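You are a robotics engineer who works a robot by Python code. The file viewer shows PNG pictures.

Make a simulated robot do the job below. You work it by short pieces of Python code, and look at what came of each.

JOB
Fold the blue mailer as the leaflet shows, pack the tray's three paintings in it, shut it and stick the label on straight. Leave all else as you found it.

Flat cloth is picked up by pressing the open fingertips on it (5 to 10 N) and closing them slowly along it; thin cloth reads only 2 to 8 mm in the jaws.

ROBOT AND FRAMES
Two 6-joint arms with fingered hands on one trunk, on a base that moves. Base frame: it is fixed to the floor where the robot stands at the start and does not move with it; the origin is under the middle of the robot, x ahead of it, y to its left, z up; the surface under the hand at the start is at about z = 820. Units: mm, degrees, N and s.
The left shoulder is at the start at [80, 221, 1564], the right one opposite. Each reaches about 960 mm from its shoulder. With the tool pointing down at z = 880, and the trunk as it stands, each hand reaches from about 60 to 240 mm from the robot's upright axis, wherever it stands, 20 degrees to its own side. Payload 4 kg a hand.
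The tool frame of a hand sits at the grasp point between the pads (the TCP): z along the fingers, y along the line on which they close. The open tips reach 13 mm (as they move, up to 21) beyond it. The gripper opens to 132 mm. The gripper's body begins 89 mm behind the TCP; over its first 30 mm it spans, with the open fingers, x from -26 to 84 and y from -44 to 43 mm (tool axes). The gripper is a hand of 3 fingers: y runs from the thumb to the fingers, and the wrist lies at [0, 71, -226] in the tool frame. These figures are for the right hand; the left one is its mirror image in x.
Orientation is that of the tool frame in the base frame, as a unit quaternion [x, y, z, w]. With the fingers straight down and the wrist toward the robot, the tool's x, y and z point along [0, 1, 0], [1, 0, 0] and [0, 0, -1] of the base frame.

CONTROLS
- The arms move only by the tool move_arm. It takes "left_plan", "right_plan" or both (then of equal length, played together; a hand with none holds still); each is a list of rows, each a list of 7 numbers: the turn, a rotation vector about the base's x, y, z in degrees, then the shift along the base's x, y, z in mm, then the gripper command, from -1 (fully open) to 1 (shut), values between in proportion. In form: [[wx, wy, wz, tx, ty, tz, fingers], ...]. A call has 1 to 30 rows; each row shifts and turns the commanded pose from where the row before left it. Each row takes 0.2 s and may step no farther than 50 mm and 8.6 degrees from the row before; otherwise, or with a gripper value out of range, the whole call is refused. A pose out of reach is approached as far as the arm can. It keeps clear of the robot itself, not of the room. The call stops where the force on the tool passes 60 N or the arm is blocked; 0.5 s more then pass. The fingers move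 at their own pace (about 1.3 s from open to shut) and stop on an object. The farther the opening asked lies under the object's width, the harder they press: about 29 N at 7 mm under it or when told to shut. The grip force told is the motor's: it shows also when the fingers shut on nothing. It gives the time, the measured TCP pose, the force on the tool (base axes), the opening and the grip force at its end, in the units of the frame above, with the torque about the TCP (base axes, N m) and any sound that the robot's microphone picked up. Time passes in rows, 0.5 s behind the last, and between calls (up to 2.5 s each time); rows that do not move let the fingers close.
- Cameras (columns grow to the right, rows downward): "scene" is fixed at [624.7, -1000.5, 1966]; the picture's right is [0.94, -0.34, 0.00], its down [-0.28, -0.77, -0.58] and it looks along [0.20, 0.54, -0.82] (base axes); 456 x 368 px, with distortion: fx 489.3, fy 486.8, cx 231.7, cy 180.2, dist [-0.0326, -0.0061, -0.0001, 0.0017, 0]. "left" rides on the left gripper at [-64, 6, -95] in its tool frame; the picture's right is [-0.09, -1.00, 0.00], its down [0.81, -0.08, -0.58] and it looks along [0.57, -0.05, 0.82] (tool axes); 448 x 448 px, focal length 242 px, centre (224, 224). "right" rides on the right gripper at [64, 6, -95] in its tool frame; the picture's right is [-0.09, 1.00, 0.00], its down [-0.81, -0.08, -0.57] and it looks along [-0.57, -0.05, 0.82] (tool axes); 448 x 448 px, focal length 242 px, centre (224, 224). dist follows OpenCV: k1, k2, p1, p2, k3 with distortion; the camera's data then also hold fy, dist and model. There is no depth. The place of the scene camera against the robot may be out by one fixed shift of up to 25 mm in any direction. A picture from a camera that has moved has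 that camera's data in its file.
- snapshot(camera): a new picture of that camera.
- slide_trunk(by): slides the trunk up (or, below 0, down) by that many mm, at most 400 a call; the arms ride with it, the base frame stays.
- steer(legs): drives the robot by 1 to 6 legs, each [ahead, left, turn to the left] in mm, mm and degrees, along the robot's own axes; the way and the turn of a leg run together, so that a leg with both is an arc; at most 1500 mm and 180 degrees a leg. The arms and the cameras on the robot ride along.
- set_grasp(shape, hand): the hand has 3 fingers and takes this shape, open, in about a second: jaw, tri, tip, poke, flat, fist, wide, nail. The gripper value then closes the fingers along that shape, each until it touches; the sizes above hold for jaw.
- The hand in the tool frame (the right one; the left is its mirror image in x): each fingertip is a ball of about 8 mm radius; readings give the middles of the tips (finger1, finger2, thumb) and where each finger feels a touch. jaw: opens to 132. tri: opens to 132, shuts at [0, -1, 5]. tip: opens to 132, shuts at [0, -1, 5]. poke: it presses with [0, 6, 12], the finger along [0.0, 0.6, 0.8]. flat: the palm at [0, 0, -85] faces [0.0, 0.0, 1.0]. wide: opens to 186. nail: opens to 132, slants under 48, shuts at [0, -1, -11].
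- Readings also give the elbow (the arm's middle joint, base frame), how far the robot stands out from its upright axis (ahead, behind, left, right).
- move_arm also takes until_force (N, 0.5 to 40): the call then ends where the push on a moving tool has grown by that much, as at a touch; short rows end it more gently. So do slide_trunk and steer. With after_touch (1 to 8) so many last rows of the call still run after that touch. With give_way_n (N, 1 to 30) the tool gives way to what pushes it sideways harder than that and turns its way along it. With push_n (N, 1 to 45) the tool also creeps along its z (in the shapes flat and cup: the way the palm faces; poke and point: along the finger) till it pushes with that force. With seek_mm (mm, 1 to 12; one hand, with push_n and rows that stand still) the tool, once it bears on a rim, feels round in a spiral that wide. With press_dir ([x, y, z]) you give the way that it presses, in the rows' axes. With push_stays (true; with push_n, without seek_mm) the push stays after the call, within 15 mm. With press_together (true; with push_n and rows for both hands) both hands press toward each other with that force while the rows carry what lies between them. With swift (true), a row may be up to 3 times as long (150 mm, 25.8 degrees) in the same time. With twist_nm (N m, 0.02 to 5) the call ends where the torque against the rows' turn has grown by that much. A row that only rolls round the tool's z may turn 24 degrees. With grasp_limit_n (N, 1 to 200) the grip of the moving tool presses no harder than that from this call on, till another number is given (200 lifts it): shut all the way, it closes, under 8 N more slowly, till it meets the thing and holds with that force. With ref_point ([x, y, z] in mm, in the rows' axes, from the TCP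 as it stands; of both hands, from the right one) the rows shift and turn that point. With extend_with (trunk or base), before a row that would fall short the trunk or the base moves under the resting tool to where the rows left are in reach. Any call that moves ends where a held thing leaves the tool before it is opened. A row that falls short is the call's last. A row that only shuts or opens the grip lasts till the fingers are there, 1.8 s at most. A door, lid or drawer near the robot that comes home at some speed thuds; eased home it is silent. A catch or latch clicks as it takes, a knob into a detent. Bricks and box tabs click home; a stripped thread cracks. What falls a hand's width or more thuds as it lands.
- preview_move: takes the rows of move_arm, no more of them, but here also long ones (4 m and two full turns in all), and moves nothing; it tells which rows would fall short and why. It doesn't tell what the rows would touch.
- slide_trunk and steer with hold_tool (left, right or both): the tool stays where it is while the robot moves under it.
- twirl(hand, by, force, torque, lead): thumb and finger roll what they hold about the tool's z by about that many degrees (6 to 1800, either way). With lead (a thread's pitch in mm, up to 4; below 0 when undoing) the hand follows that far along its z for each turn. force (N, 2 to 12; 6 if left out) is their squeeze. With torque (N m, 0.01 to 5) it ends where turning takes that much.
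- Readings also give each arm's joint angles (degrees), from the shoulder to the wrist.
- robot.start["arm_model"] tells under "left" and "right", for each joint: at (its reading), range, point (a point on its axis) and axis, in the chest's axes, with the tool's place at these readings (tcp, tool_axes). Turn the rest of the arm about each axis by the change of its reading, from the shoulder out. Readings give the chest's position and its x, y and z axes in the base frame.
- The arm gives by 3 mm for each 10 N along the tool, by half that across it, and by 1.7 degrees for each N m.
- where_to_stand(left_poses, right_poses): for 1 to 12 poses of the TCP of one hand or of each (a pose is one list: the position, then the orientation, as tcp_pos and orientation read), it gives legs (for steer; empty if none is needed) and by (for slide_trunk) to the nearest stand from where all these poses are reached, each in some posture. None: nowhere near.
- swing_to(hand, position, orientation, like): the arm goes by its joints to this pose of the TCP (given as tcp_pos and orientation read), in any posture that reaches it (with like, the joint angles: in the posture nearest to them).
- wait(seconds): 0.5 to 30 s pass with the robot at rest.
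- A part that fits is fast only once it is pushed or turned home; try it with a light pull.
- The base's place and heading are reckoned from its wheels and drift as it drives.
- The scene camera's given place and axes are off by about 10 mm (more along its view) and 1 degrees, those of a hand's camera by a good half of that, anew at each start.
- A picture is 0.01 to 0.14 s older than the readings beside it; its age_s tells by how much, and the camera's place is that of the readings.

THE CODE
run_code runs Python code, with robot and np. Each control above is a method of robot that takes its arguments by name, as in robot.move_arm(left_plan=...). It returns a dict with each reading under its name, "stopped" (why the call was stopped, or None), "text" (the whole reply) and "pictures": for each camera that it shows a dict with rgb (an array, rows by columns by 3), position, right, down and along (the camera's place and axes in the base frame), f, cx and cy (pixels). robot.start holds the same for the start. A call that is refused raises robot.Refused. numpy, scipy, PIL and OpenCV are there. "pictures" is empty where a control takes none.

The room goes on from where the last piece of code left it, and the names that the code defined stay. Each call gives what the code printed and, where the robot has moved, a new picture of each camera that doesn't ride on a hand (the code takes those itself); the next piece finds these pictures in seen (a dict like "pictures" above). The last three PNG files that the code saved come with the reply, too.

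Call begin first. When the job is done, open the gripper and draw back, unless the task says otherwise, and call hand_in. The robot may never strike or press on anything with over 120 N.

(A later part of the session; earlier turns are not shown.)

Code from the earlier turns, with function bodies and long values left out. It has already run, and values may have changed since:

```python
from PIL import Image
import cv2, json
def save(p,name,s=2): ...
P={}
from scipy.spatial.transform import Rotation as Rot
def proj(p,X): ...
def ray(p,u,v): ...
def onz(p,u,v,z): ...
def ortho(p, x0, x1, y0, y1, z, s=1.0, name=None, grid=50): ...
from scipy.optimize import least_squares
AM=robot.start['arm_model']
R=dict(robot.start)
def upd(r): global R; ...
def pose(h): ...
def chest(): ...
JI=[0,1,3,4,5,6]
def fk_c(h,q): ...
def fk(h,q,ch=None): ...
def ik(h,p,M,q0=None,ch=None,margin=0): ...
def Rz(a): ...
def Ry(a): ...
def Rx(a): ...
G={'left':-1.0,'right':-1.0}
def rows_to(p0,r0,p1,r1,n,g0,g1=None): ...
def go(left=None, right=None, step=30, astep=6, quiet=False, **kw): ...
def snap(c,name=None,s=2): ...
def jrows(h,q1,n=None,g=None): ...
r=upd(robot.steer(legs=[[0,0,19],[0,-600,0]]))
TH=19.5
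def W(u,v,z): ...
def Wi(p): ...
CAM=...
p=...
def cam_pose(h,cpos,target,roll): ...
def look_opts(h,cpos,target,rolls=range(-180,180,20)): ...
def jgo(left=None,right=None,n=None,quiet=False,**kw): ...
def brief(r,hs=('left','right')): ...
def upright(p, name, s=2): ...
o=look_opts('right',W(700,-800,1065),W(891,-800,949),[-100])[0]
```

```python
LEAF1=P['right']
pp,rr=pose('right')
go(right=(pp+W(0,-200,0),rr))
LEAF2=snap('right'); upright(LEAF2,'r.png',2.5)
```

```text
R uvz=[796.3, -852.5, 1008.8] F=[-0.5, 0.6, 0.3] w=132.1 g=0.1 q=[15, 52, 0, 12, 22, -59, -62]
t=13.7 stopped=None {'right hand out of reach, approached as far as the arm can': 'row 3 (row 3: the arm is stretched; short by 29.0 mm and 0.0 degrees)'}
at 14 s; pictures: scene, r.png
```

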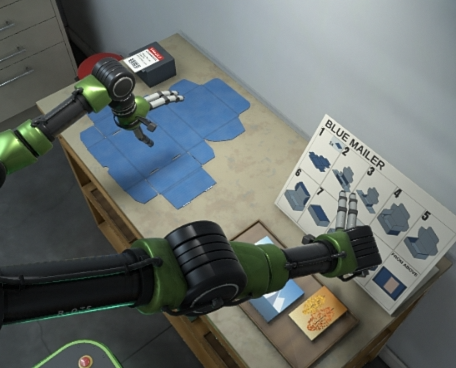

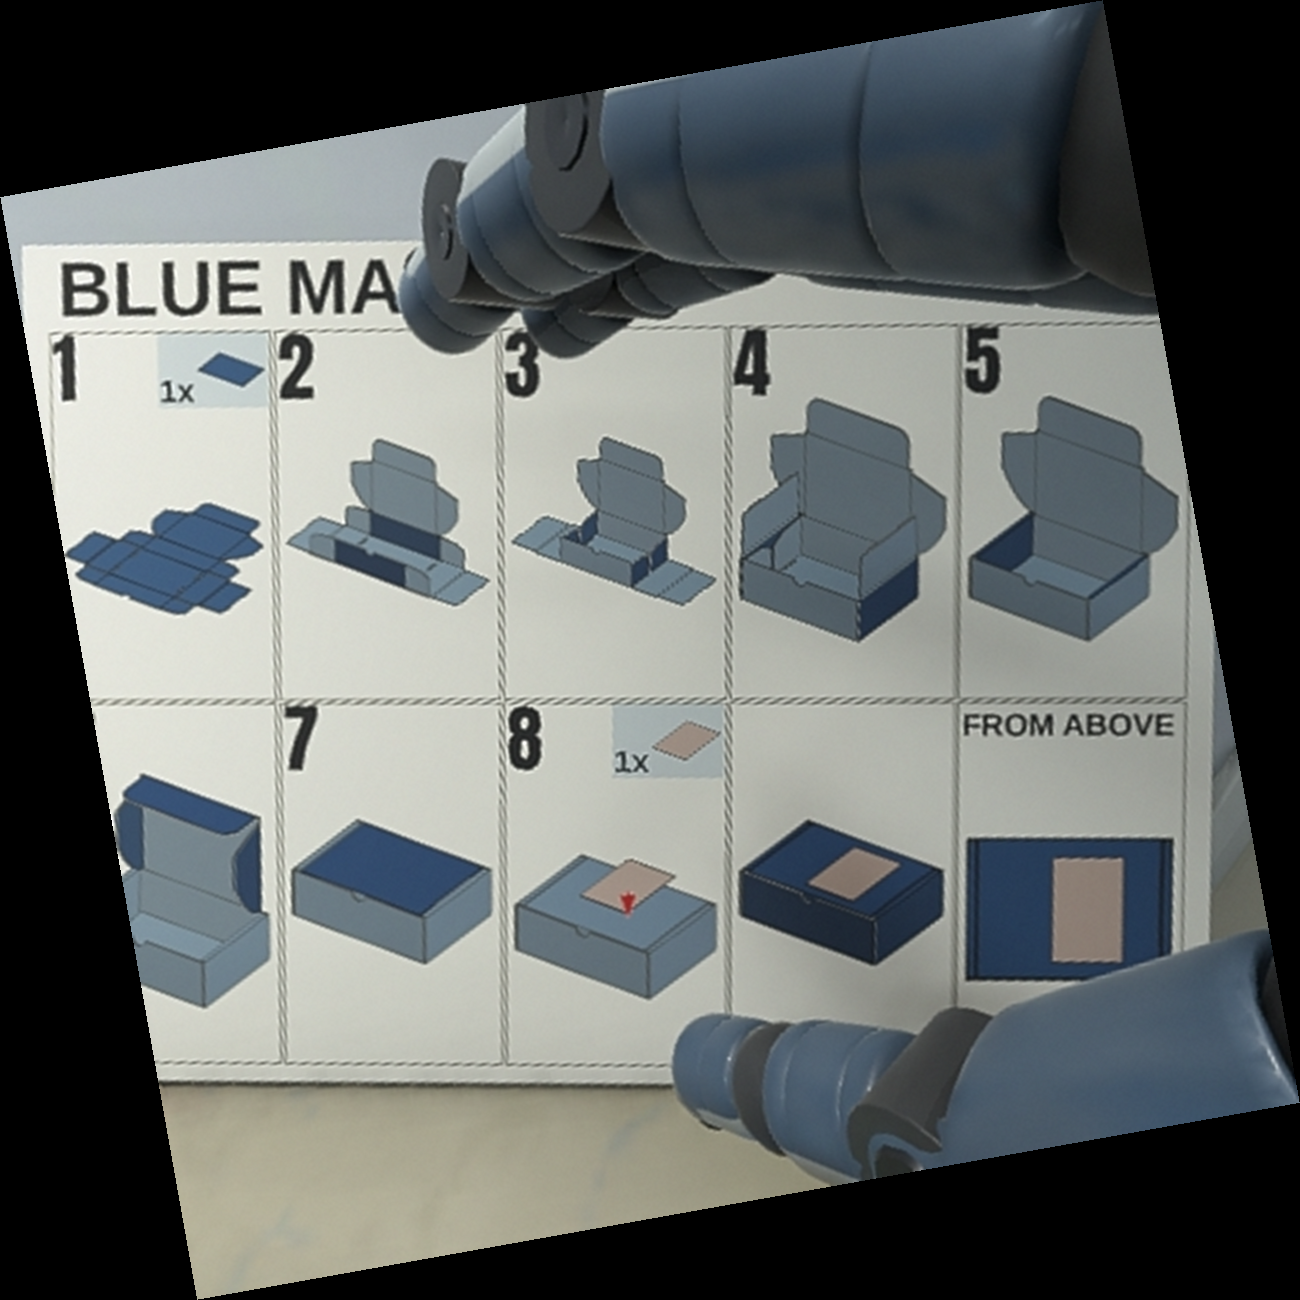

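```python
def orthoT(p,u0,u1,v0,v1,z,s=1.0,name=None,grid=50):
    us=u1-np.arange(int((u1-u0)*s))/s; vs=v1-np.arange(int((v1-v0)*s))/s
    U,V=np.meshgrid(us,vs,indexing='ij')
    X=np.stack([U,V,np.full_like(U,z)],-1)@Rz(TH).as_matrix().T
    uv=proj(p,X).astype(np.float32)
    im=cv2.remap(np.asarray(p['rgb'],np.uint8),uv[...,0]-0.5,uv[...,1]-0.5,cv2.INTER_CUBIC)
    if grid:
        for x in range(int(np.ceil(u0/grid))*grid,int(u1),grid):
            r=min(int((u1-x)*s),im.shape[0]-1); im[r,::5]=(255,255,0); cv2.putText(im,str(x),(2,r-2),0,0.45,(255,0,0),1)
        for y in range(int(np.ceil(v0/grid))*grid,int(v1),grid):
            c=min(int((v1-y)*s),im.shape[1]-1); im[::5,c]=(255,255,0); cv2.putText(im,str(y),(c+2,12),0,0.45,(255,0,0),1)
    if name: Image.fromarray(im).save(name)
    return im
for o in look_opts('right',W(620,-840,1100),W(650,-880,830)): print(round(o[0]),o[1],o[2].round(),Wi(o[3]).round(),Wi(o[4][:,2]).round(2))
```

```text
114 80 [-10.  11.   0.  77. 136.  45.  -1.] [ 633. -858.  991.] [ 0.19 -0.68 -0.71]
139 60 [ -6.   5.   0.  85. 160.  36. -36.] [ 634. -858.  991.] [ 0.37 -0.61 -0.7 ]
162 40 [  0.   1.   0.  89.  13. -40. 101.] [ 634. -857.  991.] [ 0.53 -0.48 -0.7 ]
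at 14 s; pictures: none, as the robot has not moved
```

```python
def look_q(h,cpos,target,q0=None,wp=0.5,wa=150,wq=0.3):
    m=AM[h]; q0=np.array(R[h+'_joint angles'] if q0 is None else q0,float)
    lo=np.array([m['range'][i][0]+6 for i in JI]); hi=np.array([m['range'][i][1]-6 for i in JI]); lo[2]=20
    def full(x):
        q=np.zeros(7); q[JI]=x; return q
    def f(x):
        pp,MM,_=fk(h,full(x)); c=pp+MM@CAM[h]['p']; a=MM@CAM[h]['M']@np.array([0,-0.2,1]); a/=np.linalg.norm(a); d=target-c; d/=np.linalg.norm(d)
        return np.r_[wp*(c-cpos),wa*(a-d),wq*(x-q0[JI])]
    s=least_squares(f,np.clip(q0[JI],lo+1e-3,hi-1e-3),bounds=(lo,hi))
    q=full(s.x); pp,MM,_=fk(h,q)
    print('look',q.round(),'tcp',Wi(pp).round(),'cam',Wi(pp+MM@CAM[h]['p']).round(),'dir',Wi(MM@CAM[h]['M'][:,2]).round(2),'tips z',[round((pp+MM@np.array([0,y,5]))[2]) for y in(-75,75)])
    return q
q=look_q('right',W(600,-790,1080),W(650,-850,830))
jgo(right=q)
T1=snap('right'); upright(T1,'r.png',2)
orthoT(T1,500,800,-1100,-650,840,2.5,'o.png')
```

```text
look [   1.   50.    0.   20.  -21. -103.  -46.] tcp [ 636. -833.  976.] cam [ 606. -795. 1077.] dir [ 0.28 -0.35 -0.89] tips z [969, 974]
R uvz=[641.4, -831.8, 970.9] F=[0.7, 1.8, -1.0] w=132.1 g=0.1 q=[1, 52, 0, 15, -21, -101, -44]
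t=16.2 stopped=None
at 16 s; pictures: scene, r.png, o.png
```

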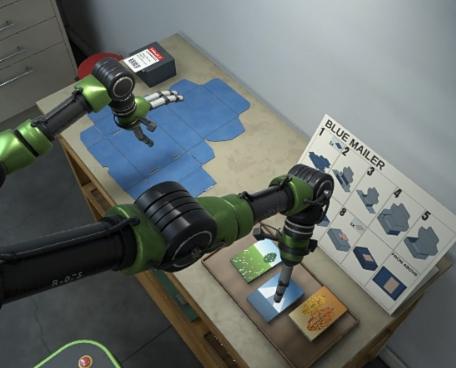

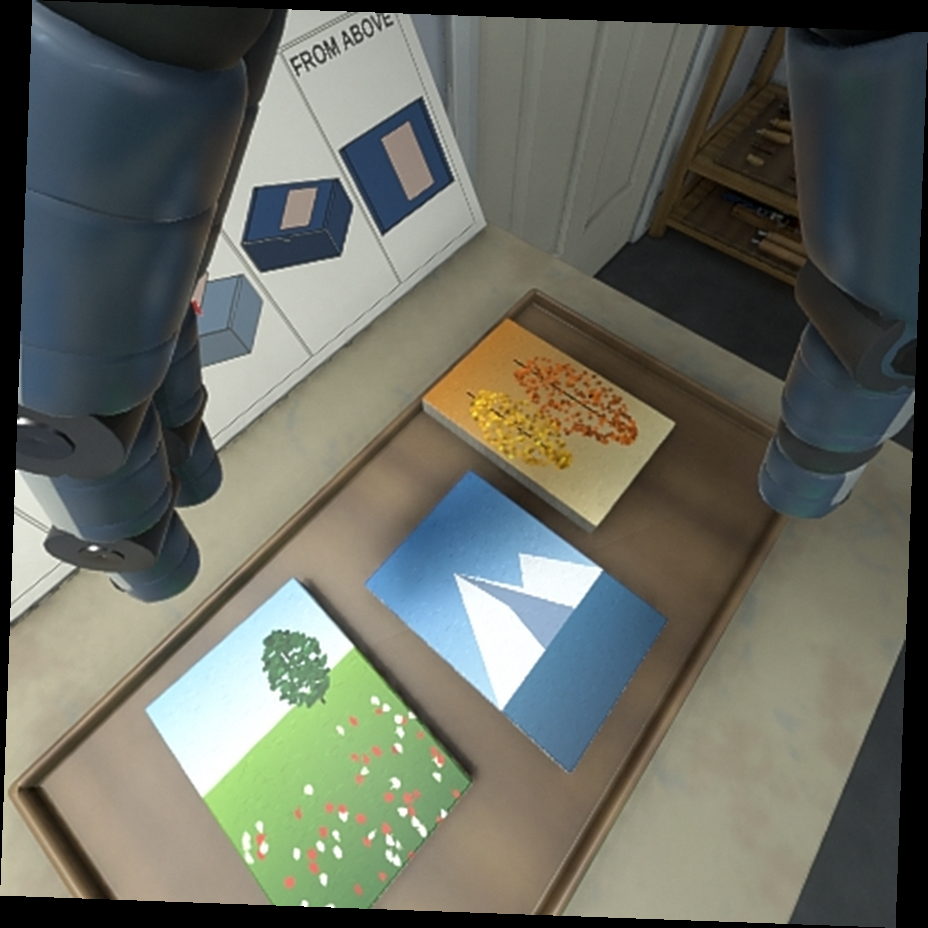

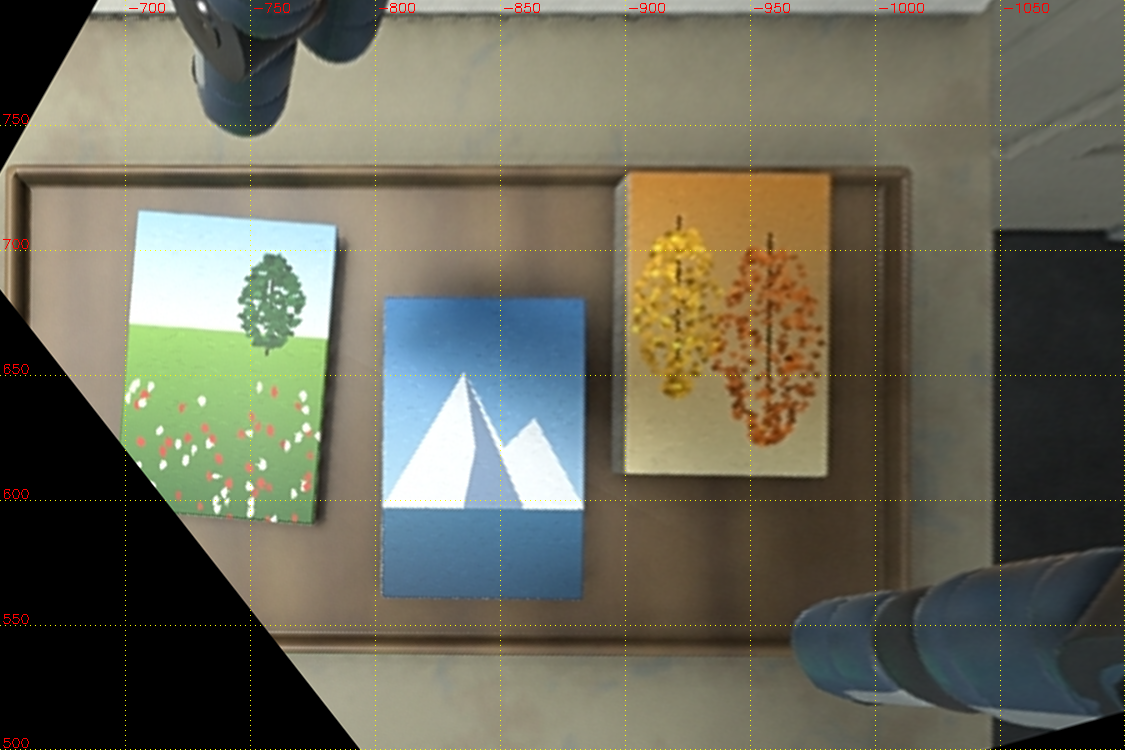

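```python
pp,rr=pose('right')
jgo(right=[2,25,0,65,-10,-100,-20])
jgo(right=[2,5,0,95,0,-100,0],left=[2,5,0,95,0,-100,0])
x,y,hd=R['robot x, y, heading']; print(Wi([x,y,0]),hd)
c=Wi([x,y,0])
r=upd(robot.steer(legs=[[0,0,TH-hd],[40-c[0],-250-c[1],0]])); brief(r); x,y,hd=R['robot x, y, heading']; print(Wi([x,y,0]),hd,R['stands out'])
p=snap('scene')
orthoT(p,450,1100,-600,150,820,1.5,'o.png',50)
```

```text
R uvz=[666.7, -832.3, 969.1] F=[-0.5, 0.8, 0.8] w=132.1 g=0.0 q=[2, 25, 0, 66, -10, -100, -20]
t=18.7 stopped=None 
L uvz=[589.9, -342.9, 995.8] F=[-0.2, -0.2, 1.1] w=131.8 g=0.0 q=[2, 5, 0, 94, 0, -100, 0]
R uvz=[591.3, -819.3, 994.3] F=[0.2, 0.2, 0.4] w=132.1 g=0.0 q=[2, 5, 0, 95, 0, -100, 0]
t=20.1 stopped=None 
[   6.14232585 -586.59666026    0.        ] 20.1
L uvz=[627.9, -19.9, 997.1] F=[-0.7, -0.1, -1.2] w=131.8 g=0.1 q=[2, 5, 0, 95, 0, -100, 0]
R uvz=[622.9, -496.1, 994.4] F=[0.6, 0.1, 0.2] w=132.1 g=0.1 q=[2, 5, 0, 95, 0, -100, 0]
t=22.9 stopped=None 
[  38.40911707 -252.82276346    0.        ] 19.1 [659.0, 290.0, 292.0, 298.0]
at 23 s; pictures: scene, o.png
```

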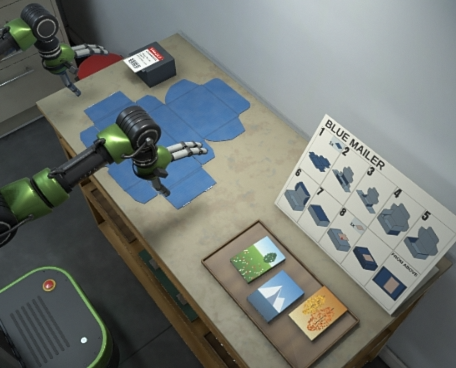

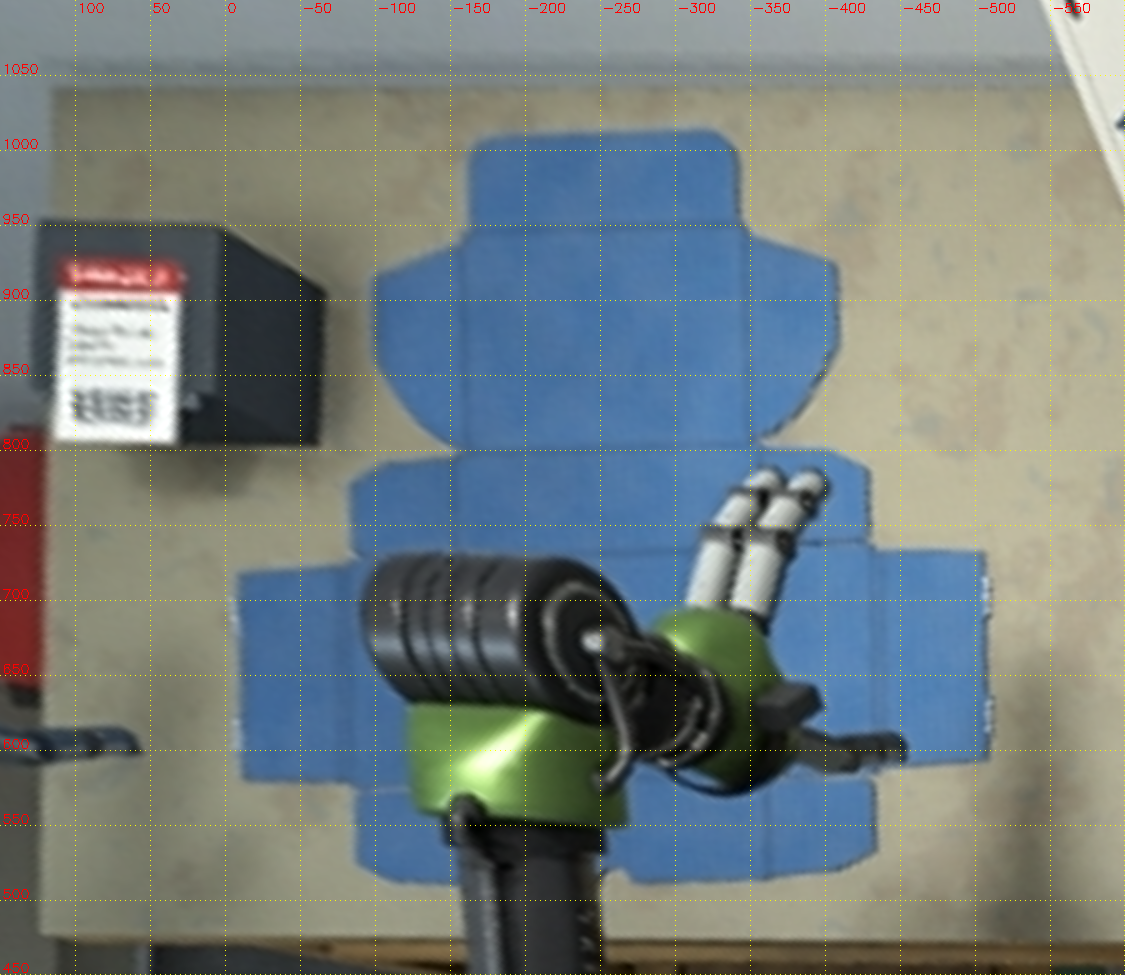

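```python
ql=look_q('left',W(600,-200,1100),W(700,-200,820))
```

```text
look [  -6.   18.    0.   76.   24. -109.    3.] tcp [ 633. -182.  993.] cam [ 596. -201. 1100.] dir [ 0.32  0.2  -0.93] tips z [960, 1018]
at 23 s; pictures: none, as the robot has not moved
```

```python
jgo(left=ql,right=[20,5,0,95,0,-100,0])
A1=snap('left'); upright(A1,'l.png',2)
orthoT(A1,480,1040,-530,30,822,2,'o.png',50)
```

```text
L uvz=[634.5, -182.4, 992.7] F=[0.2, 0.3, -0.4] w=131.8 g=0.0 q=[-6, 18, 0, 77, 24, -109, 3]
R uvz=[591.4, -652.1, 996.2] F=[-0.3, 1.0, 0.5] w=132.1 g=0.1 q=[20, 5, 0, 95, 0, -100, 0]
t=25.2 stopped=None
at 25 s; pictures: scene, l.png, o.png
```

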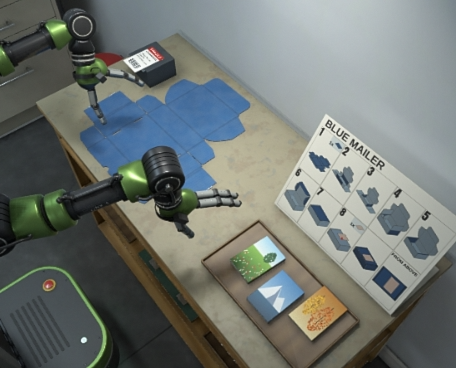

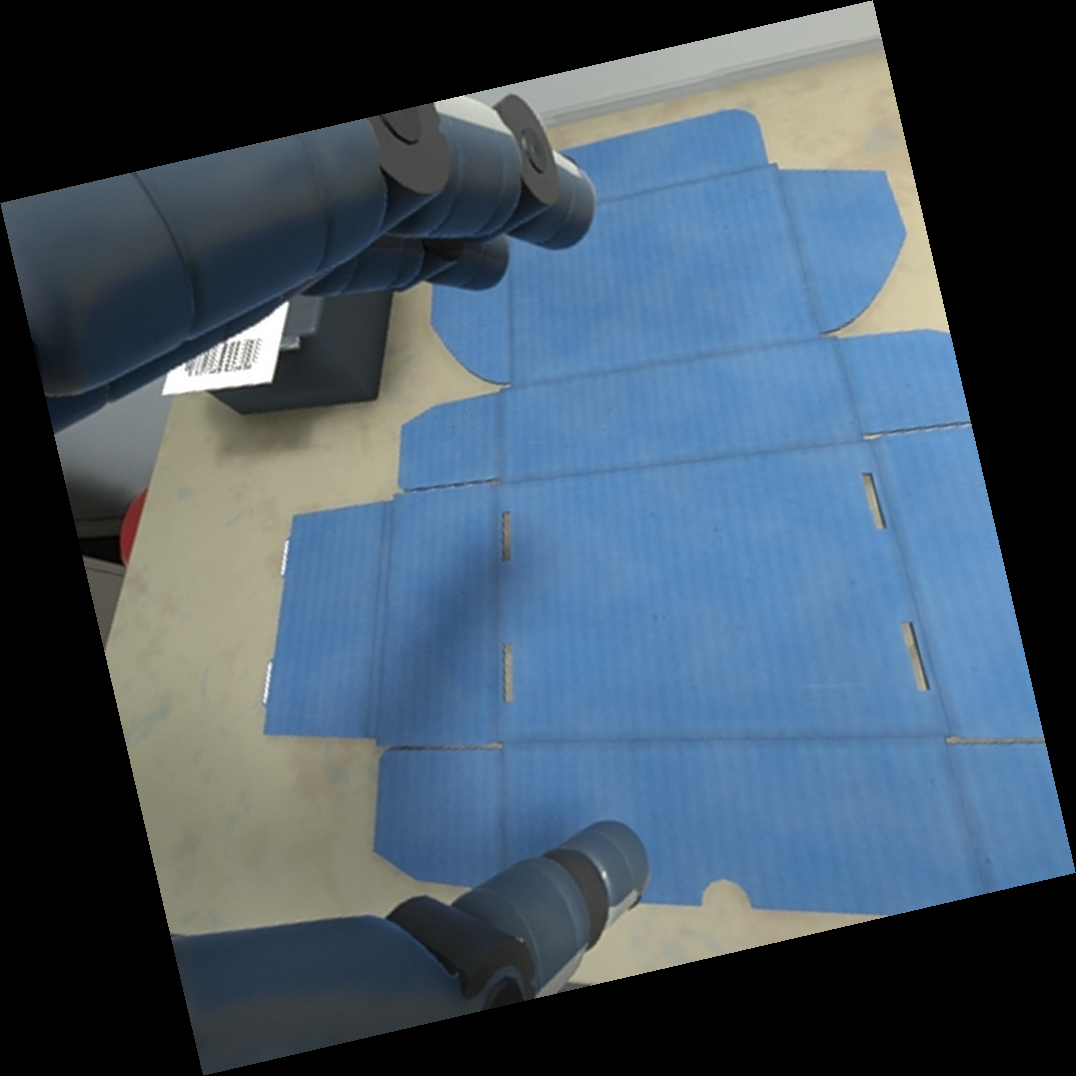

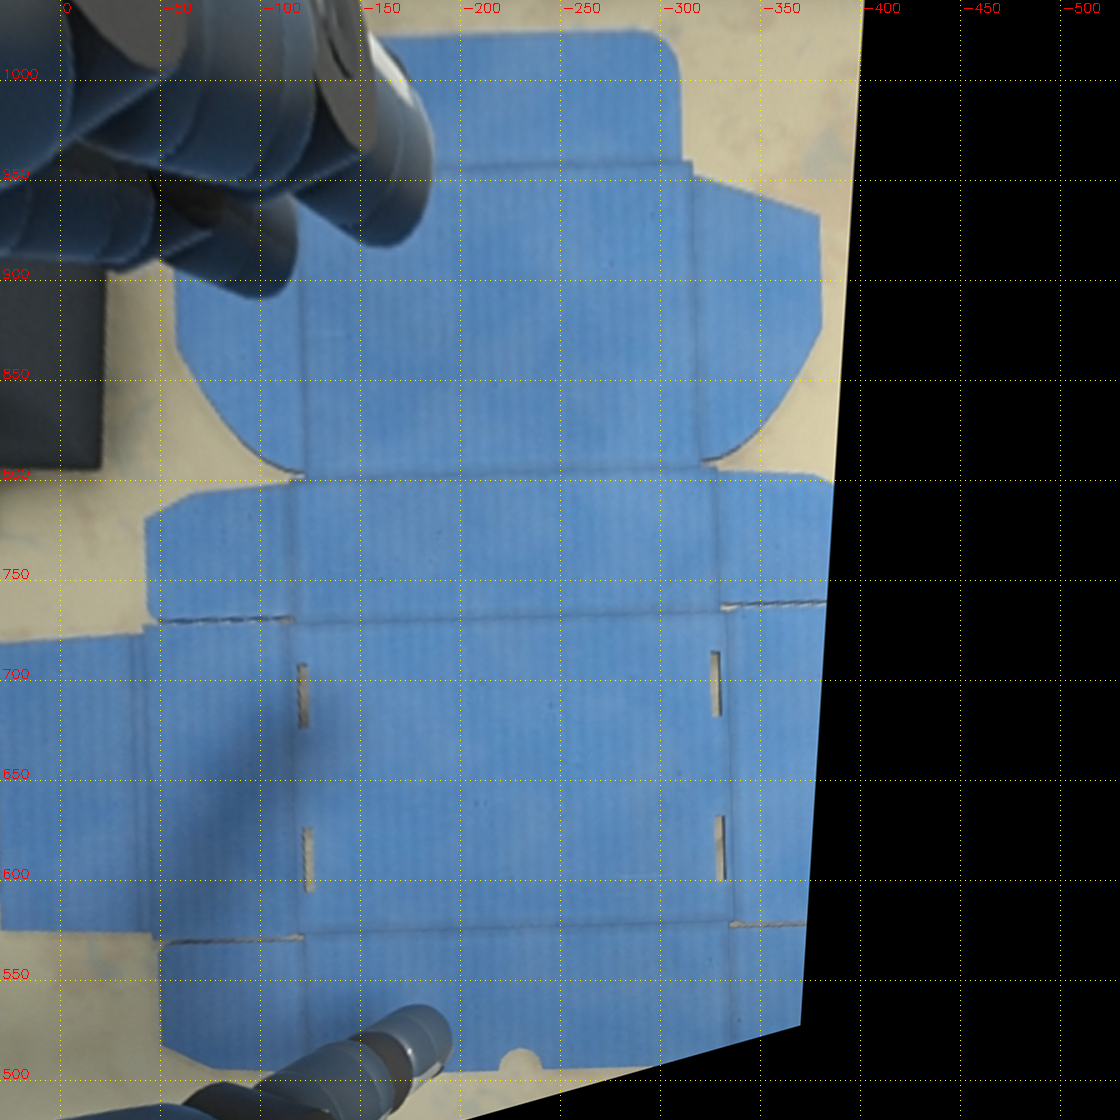

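```python
jgo(left=[15,5,0,95,0,-100,0])
qr=look_q('right',W(600,-270,1100),W(700,-270,820),q0=[-6,18,0,76,24,-109,3])
jgo(right=qr)
A2=snap('right'); upright(A2,'r.png',2)
orthoT(A2,480,1040,-530,30,822,2,'o.png',50)
```

```text
L uvz=[613.4, 95.7, 995.7] F=[0.5, -1.2, 0.0] w=131.8 g=0.2 q=[15, 5, 0, 94, 0, -99, 0]
t=27.6 stopped=None 
look [ -10.   20.    0.   74.   24. -108.    5.] tcp [ 634. -290.  996.] cam [ 600. -270. 1100.] dir [ 0.31 -0.19 -0.93] tips z [963, 1020]
R uvz=[635.8, -289.5, 992.5] F=[-0.4, -0.3, 1.0] w=132.1 g=0.1 q=[-10, 20, 0, 74, 24, -108, 5]
t=31.1 stopped=None
at 31 s; pictures: scene, r.png, o.png
```

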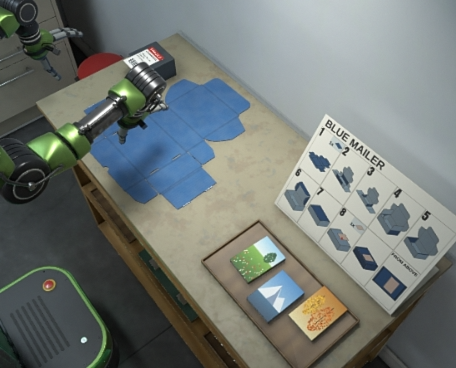

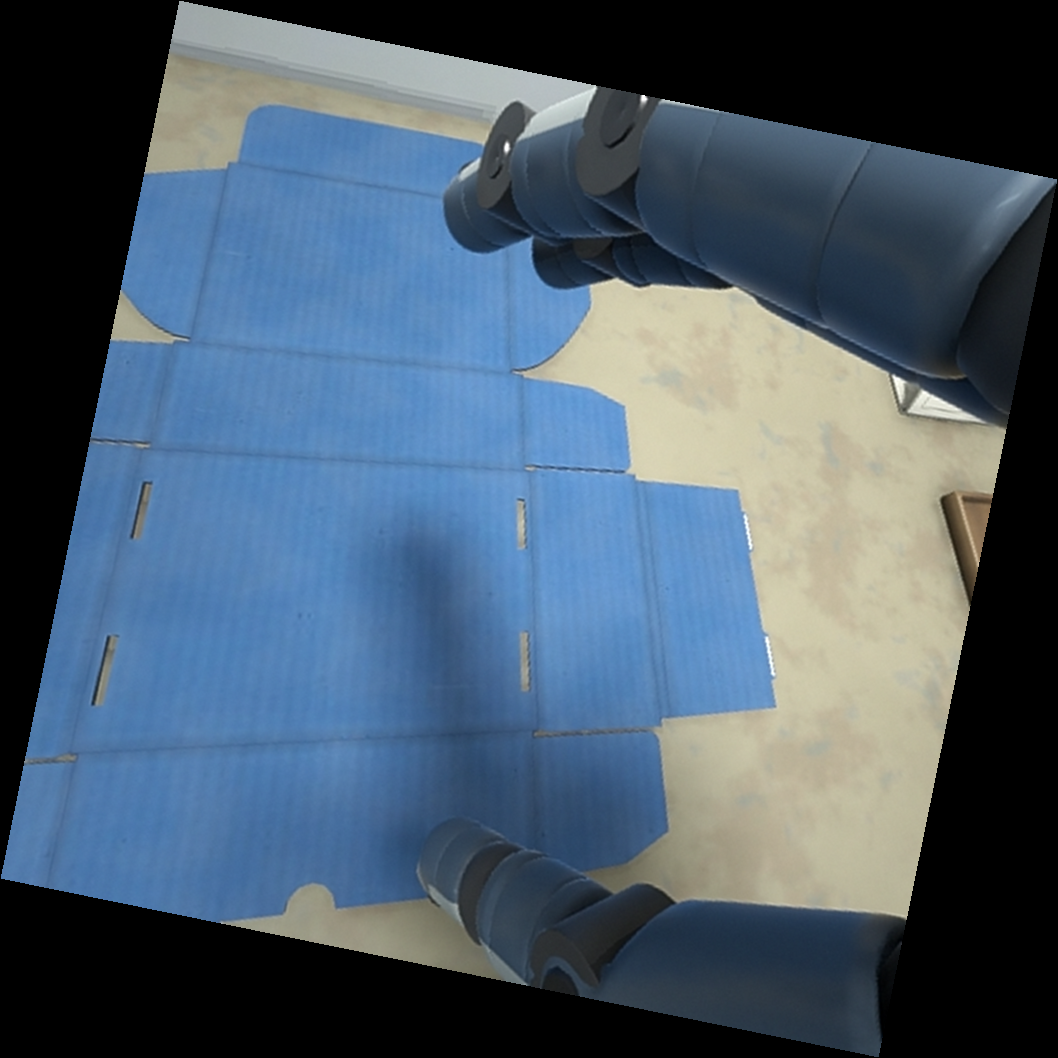

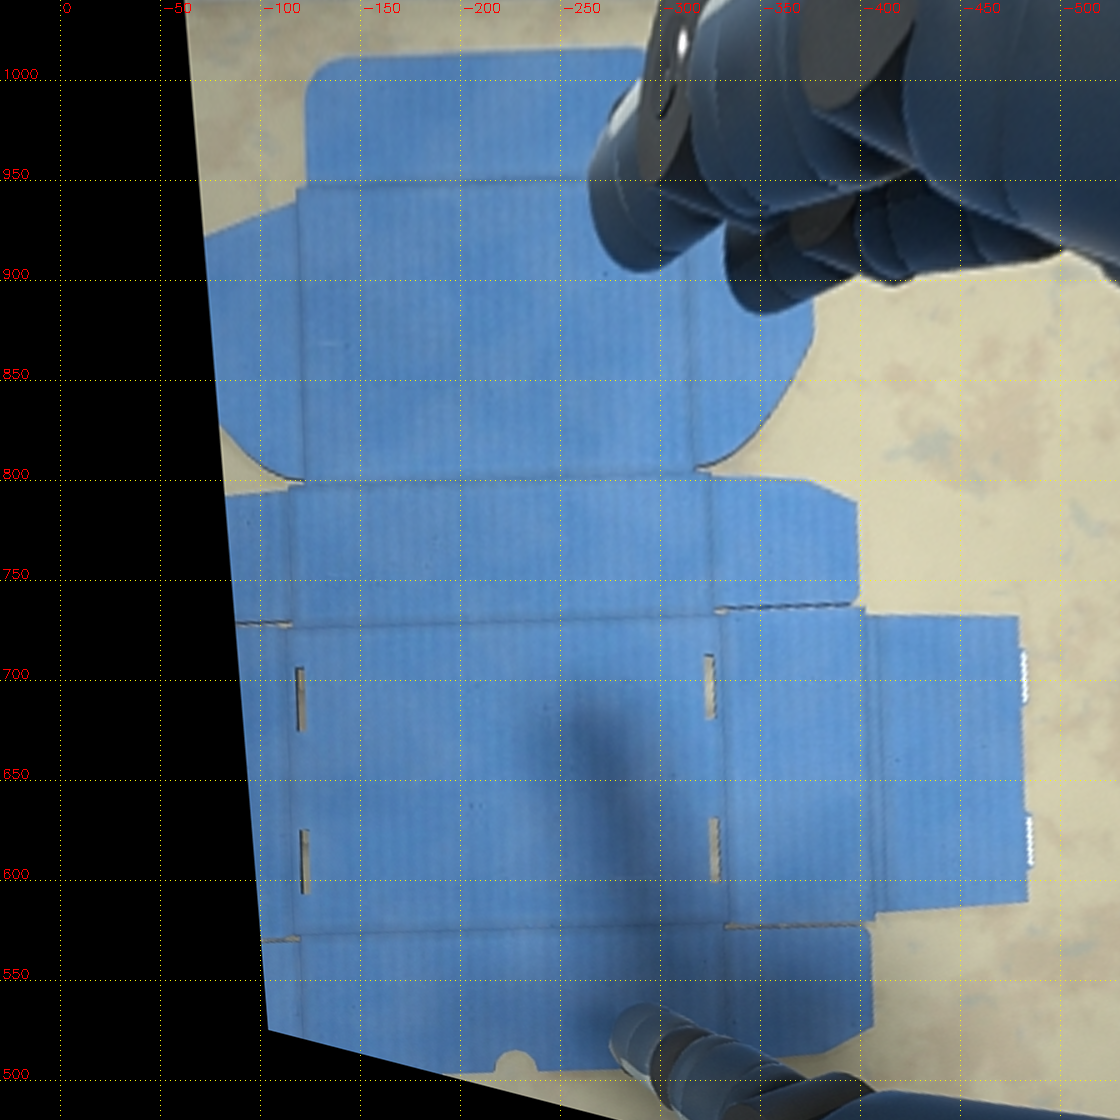

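```python
jgo(right=[10,5,0,95,0,-100,0])
# left hand: fingers pointing forward-down, opening plane seen from the right
jgo(left=[-5,5,0,100,0,-95,0])
pl,rl=pose('left'); print(Wi(pl))
tgt=pl+rl.apply([0,0,-50])
for o in look_opts('right',tgt+W(0,-230,0),tgt): print(round(o[0]),o[1],o[2].round(),Wi(o[3]).round(),Wi(o[4][:,2]).round(2))
```

```text
R uvz=[613.7, -564.4, 994.1] F=[0.5, -0.2, 1.0] w=132.1 g=0.1 q=[10, 5, 0, 95, 0, -100, 0]
t=33.8 stopped=None 
L uvz=[659.3, -82.1, 1045.3] F=[0.2, 0.6, -0.2] w=131.8 g=0.1 q=[-5, 5, 0, 100, 0, -95, 0]
t=35.6 stopped=None 
[ 659.31430238  -82.09233018 1045.3       ]
110 140 [-14.   1.   0.  85. 110. -30. 105.] [ 623. -197. 1076.] [ 0.37  0.82 -0.44]
137 120 [-14.   2.   0.  76. 137. -45.  66.] [ 623. -197. 1077.] [ 0.5   0.82 -0.29]
137 -120 [  -9.   36.    0.   47.   42.  -80. -137.] [ 620. -197. 1076.] [-0.5   0.82 -0.29]
144 -140 [ -10.   25.    0.   67.   40.  -72. -144.] [ 620. -197. 1076.] [-0.37  0.82 -0.44]
144 80 [-13.  18.   0.  37. 144. -94.  23.] [ 623. -197. 1078.] [0.57 0.82 0.1 ]
145 100 [-14.   7.   0.  61. 145. -68.  43.] [ 624. -197. 1078.] [ 0.57  0.82 -0.1 ]
154 -160 [ -11.   17.    0.   79.   41.  -60. -154.] [ 621. -197. 1075.] [-0.2   0.82 -0.54]
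157 160 [-13.   4.   0.  88.  69. -32. 157.] [ 622. -197. 1076.] [ 0.19  0.82 -0.54]
at 36 s; pictures: scene
```

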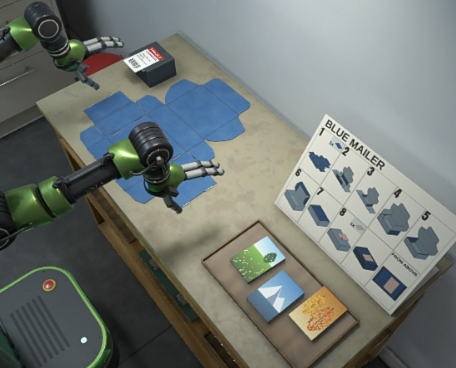

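```python
HP={'right':np.array([[0,-84,10],[28,82,10],[-28,82,10],[0,0,13],[84,6,-89],[-84,6,-89],[0,-46,-100],[0,46,-100]],float)}
HP['left']=HP['right']*[-1,1,1]
def path_info(h,q1,q0=None,n=20):
    q0=np.array(R[h+'_joint angles'] if q0 is None else q0,float); pts=[]
    for t in np.linspace(0,1,n):
        p,M,J=fk(h,q0+(np.array(q1)-q0)*t); pts.append(Wi(p+HP[h]@M.T))
    pts=np.vstack(pts); print(h,'path min',pts.min(0).round(),'max',pts.max(0).round())
o=look_opts('right',tgt+W(0,-270,0),tgt,[140])[0]; print(o[2].round())
path_info('right',o[2])
jgo(right=o[2])
upright(snap('right'),'r.png',2.5)
```

```text
[ -8.   0.   0.  86. 106. -36. 109.]
right path min [ 513. -639.  932.] max [ 711. -218. 1159.]
R uvz=[627.0, -234.7, 1076.6] F=[0.3, 0.1, -0.6] w=132.1 g=0.0 q=[-8, 0, 0, 86, 107, -36, 108]
t=41.8 stopped=None
at 42 s; pictures: scene, r.png
```

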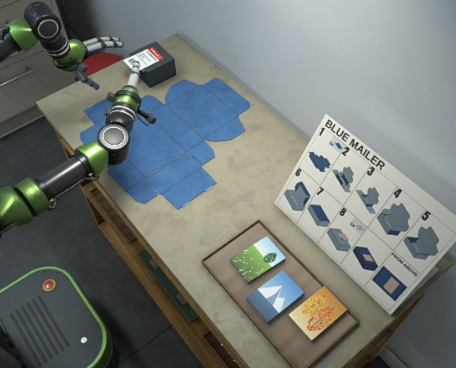

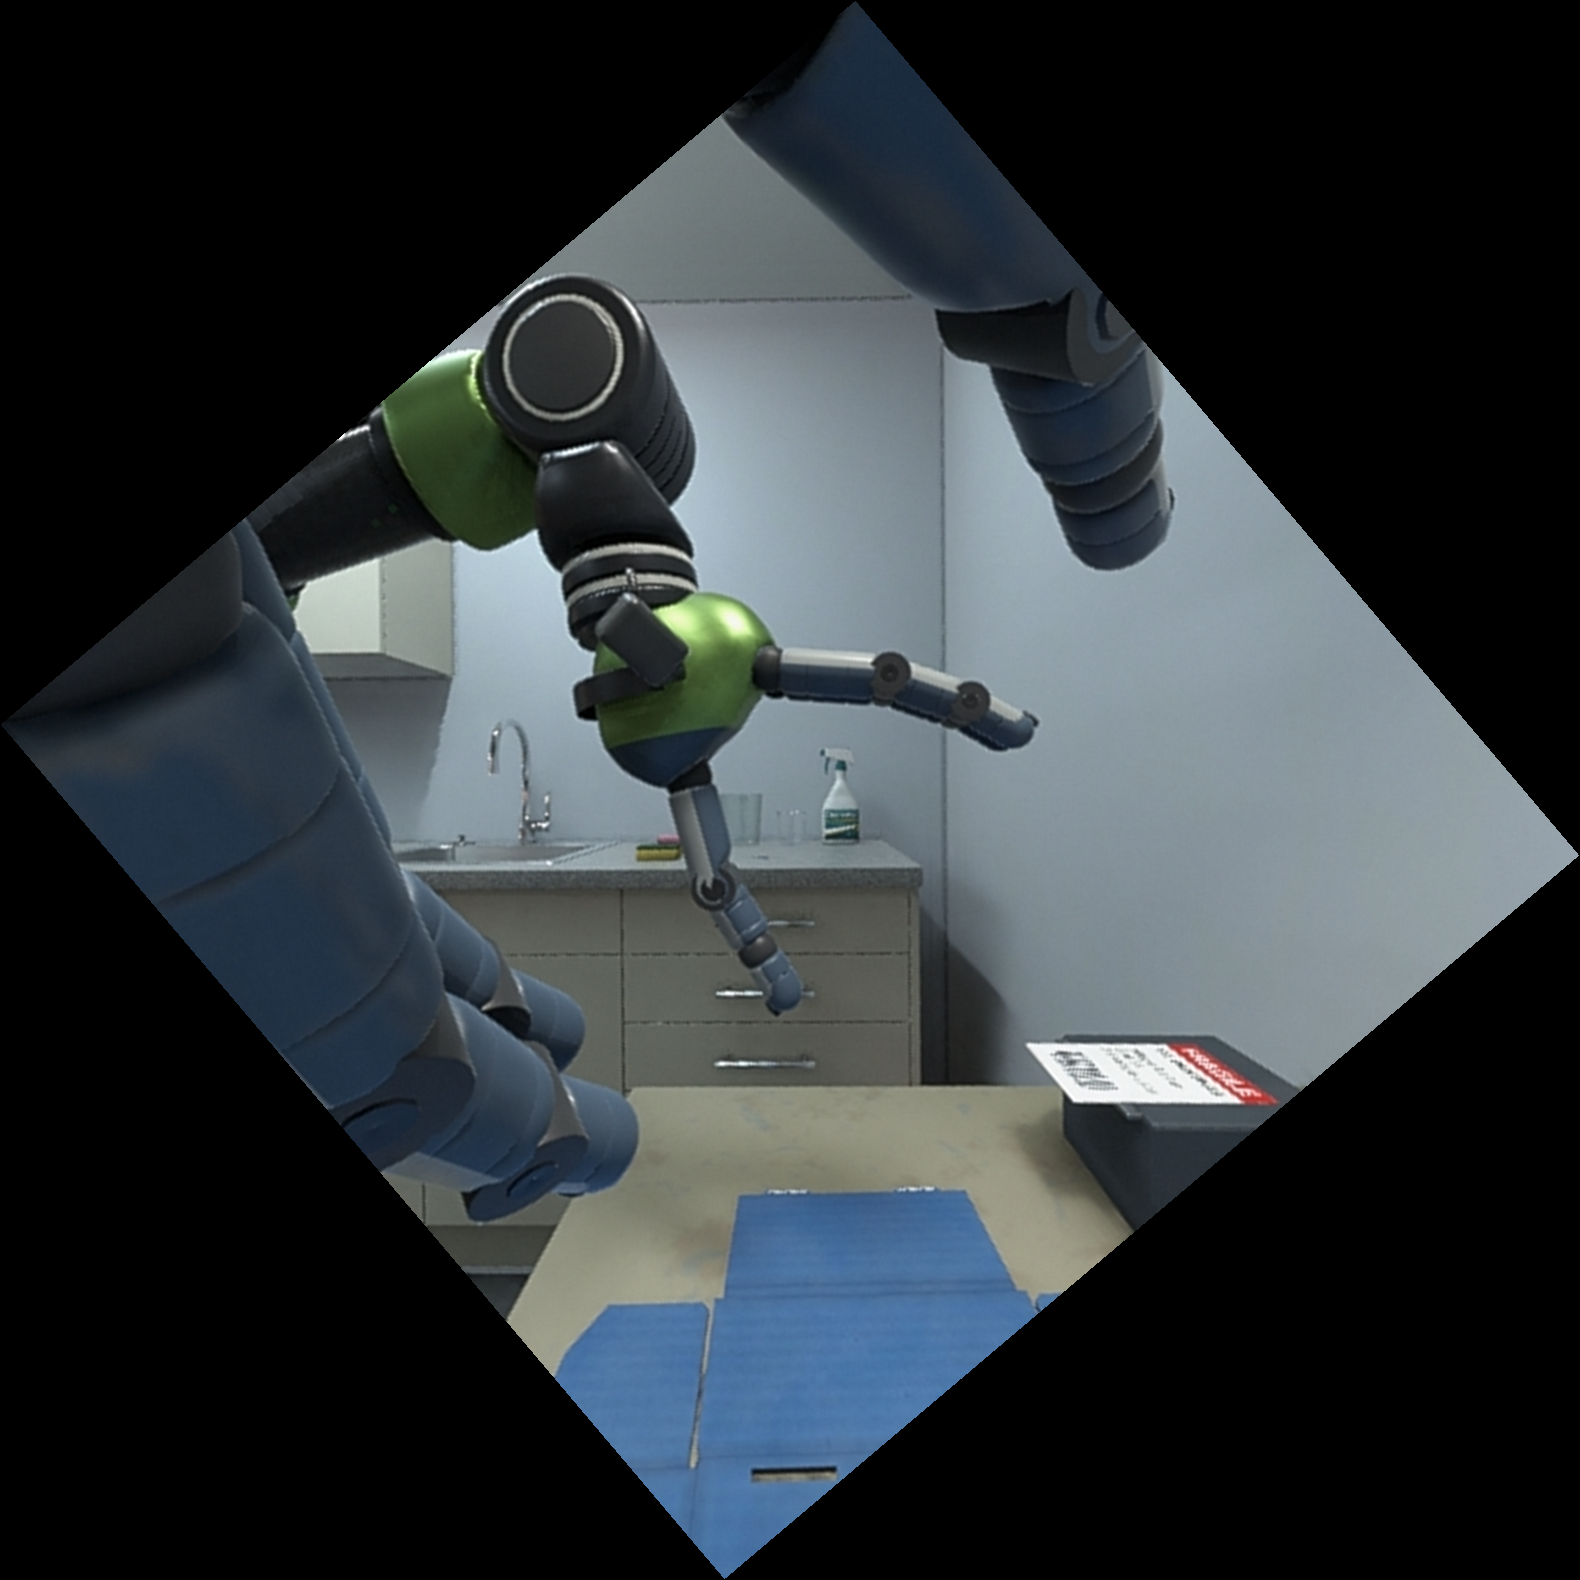

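```python
def toolview(p,h,x=0,s=2.0,y0=-120,y1=120,z0=-160,z1=40):
    pp,rr=pose(h)
    ys=y0+np.arange(int((y1-y0)*s))/s; zs=z0+np.arange(int((z1-z0)*s))/s
    Z,Y=np.meshgrid(zs,ys,indexing='ij')
    X=np.stack([np.full_like(Y,x),Y,Z],-1)@rr.as_matrix().T+pp
    uv=proj(p,X).astype(np.float32)
    im=cv2.remap(np.asarray(p['rgb'],np.uint8),uv[...,0]-0.5,uv[...,1]-0.5,cv2.INTER_CUBIC)
    for z in range(z0,z1,20): im[int((z-z0)*s),::4]=(255,255,0) if z else (255,0,0)
    for y in range(y0,y1,20): im[::4,int((y-y0)*s)]=(255,255,0) if y else (255,0,0)
    return im
def grip(h,g,**kw):
    G[h]=g; return upd(robot.move_arm(**{h+'_plan':[[0,0,0,0,0,0,float(g)]]},**kw))
def shape(h,s):
    G[h]=-1.0; return upd(robot.set_grasp(shape=s,hand=h))
ims=[]
for s,g in [('jaw',0.3),('jaw',1),('poke',None),('nail',0.4),('nail',1),('flat',None),('wide',None),('tip',1),('fist',None)]:
    if R['left_shape']!=s: shape('left',s)
    if g is not None: grip('left',g)
    im=toolview(snap('right'),'left'); cv2.putText(im,f'{s} {g}',(5,20),0,0.7,(255,0,0),2); ims.append(im)
    print(s,g,R['left_grip_width'],R['left_fingertips'])
Image.fromarray(np.vstack([np.hstack(ims[i:i+3]) for i in(0,3,6)])).save('shapes.png')
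```

```text
jaw 0.3 45.3 [[-12.0, 29.6, 4.8], [11.4, 30.2, 4.9], [-0.1, -32.0, 4.2]]
jaw 1 0.0 [[-12.0, 3.1, 2.7], [12.4, 1.2, 2.9], [0.6, -0.2, 1.3]]
poke None 0.0 [[-12.3, 14.1, -21.4], [11.8, 14.3, -21.2], [0.2, 26.8, -13.2]]
nail 0.4 39.1 [[-11.3, 27.4, -10.7], [11.6, 26.5, -11.2], [-0.2, -26.6, -13.3]]
nail 1 0.0 [[-11.2, 2.6, -13.2], [12.2, 2.5, -12.8], [0.9, -0.7, -16.8]]
flat None 0.0 [[-11.7, 18.8, 15.0], [11.3, 18.9, 14.6], [0.1, 21.1, 2.2]]
wide None 186.0 [[-12.5, 95.4, -5.6], [11.8, 95.2, -6.4], [-0.1, -97.7, -8.6]]
tip 1 0.0 [[-11.9, 4.8, 4.1], [12.4, 3.7, 4.3], [0.6, -1.3, 1.2]]
fist None 0.0 [[-11.8, -33.5, -75.3], [12.6, -34.8, -75.4], [-0.6, -3.7, 7.6]]
at 62 s; pictures: scene, shapes.png
```

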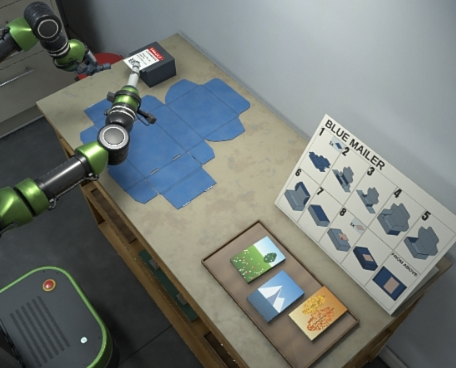

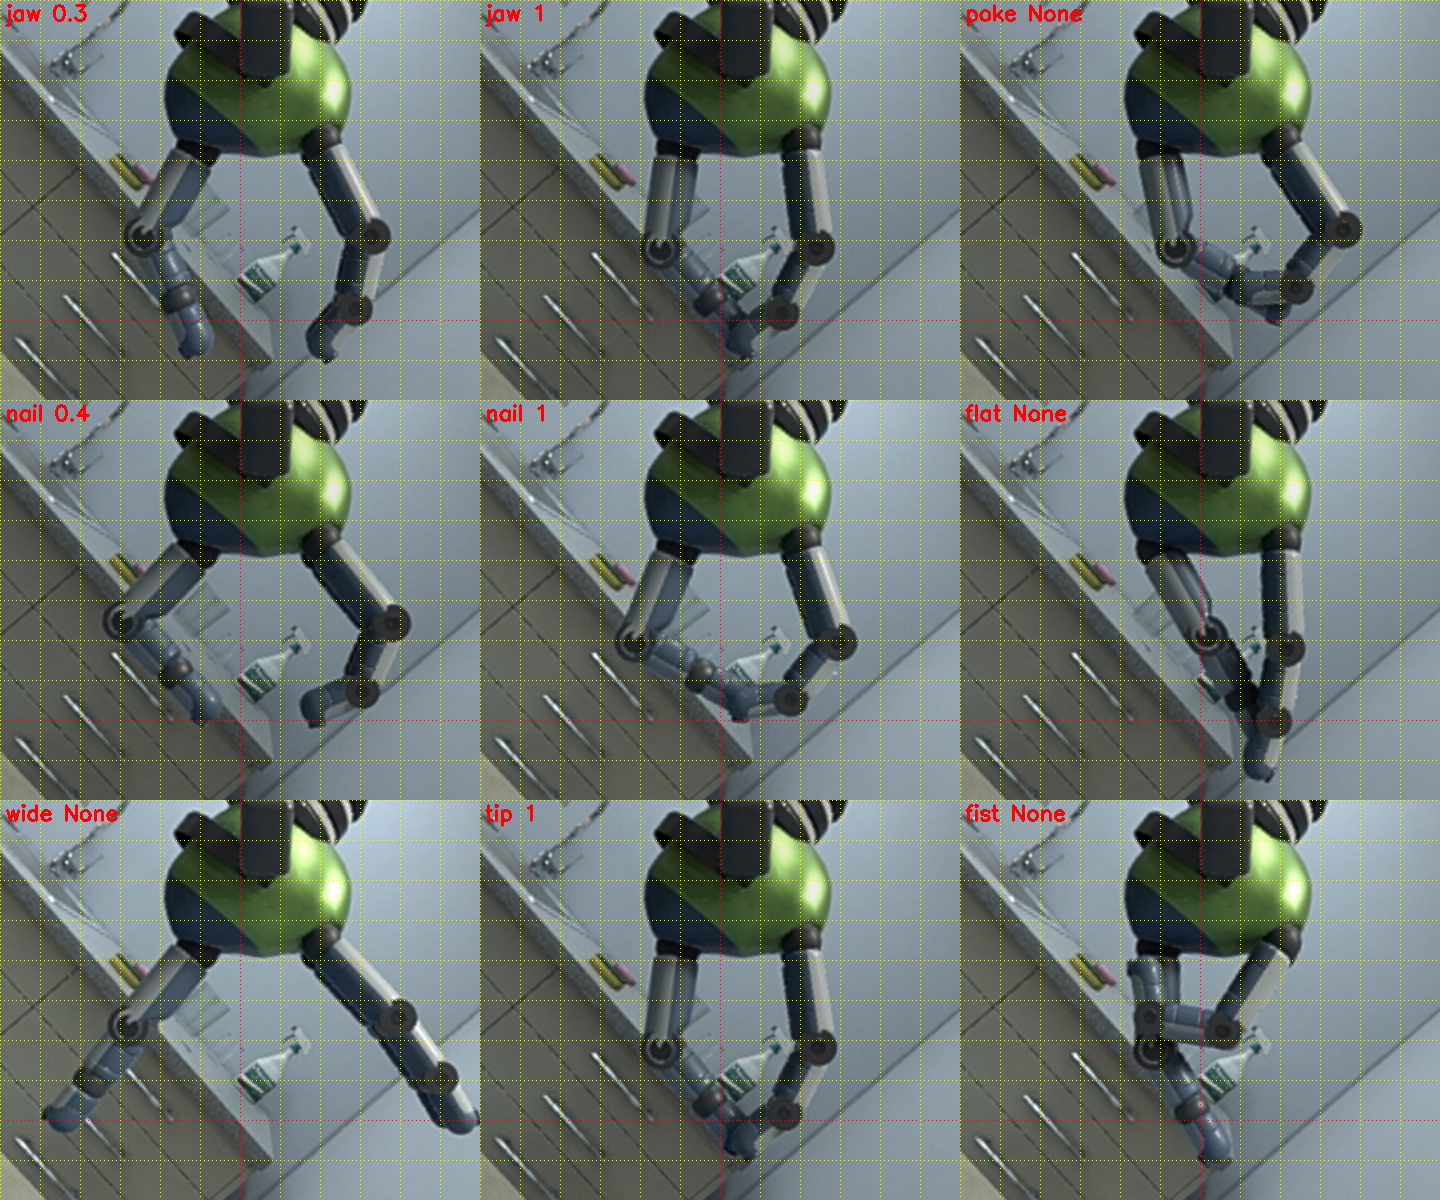

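```python
ims=[]
for s,g in [('poke',None),('flat',None),('fist',None),('nail',-1),('nail',0.0),('tri',0.5)]:
    shape('left','jaw')
    shape('left',s)
    if g is not None: grip('left',g)
    im=toolview(snap('right'),'left'); cv2.putText(im,f'{s} {g}',(5,20),0,0.7,(255,0,0),2); ims.append(im)
    print(s,g,R['left_grip_width'],R['left_fingertips'])
Image.fromarray(np.vstack([np.hstack(ims[i:i+3]) for i in(0,3)])).save('shapes.png')
shape('left','jaw'); print(R['left_fingertips'])
```

```text
poke None 0.0 [[-11.5, 4.9, -26.4], [12.5, 4.9, -26.0], [-0.1, 29.6, -11.8]]
flat None 0.0 [[-12.5, 25.8, 16.0], [13.1, 24.0, 16.0], [0.4, 21.8, 2.3]]
fist None 0.2 [[-11.9, -33.7, -75.9], [11.4, -36.1, -74.7], [0.2, 2.1, 5.9]]
nail -1 56.4 [[-12.0, -36.2, -19.0], [12.2, -35.0, -19.3], [-0.3, -18.7, 11.6]]
nail 0.0 66.2 [[-12.1, 36.4, 1.9], [11.7, 36.1, 2.1], [0.4, -40.7, 0.6]]
tri 0.5 33.0 [[-12.2, 24.2, 4.8], [12.0, 24.2, 5.0], [0.3, -25.4, 3.8]]
[[-12.2, 73.0, 5.6], [12.2, 72.3, 6.3], [-0.2, -72.7, 5.3]]
at 81 s; pictures: scene, shapes.png
```

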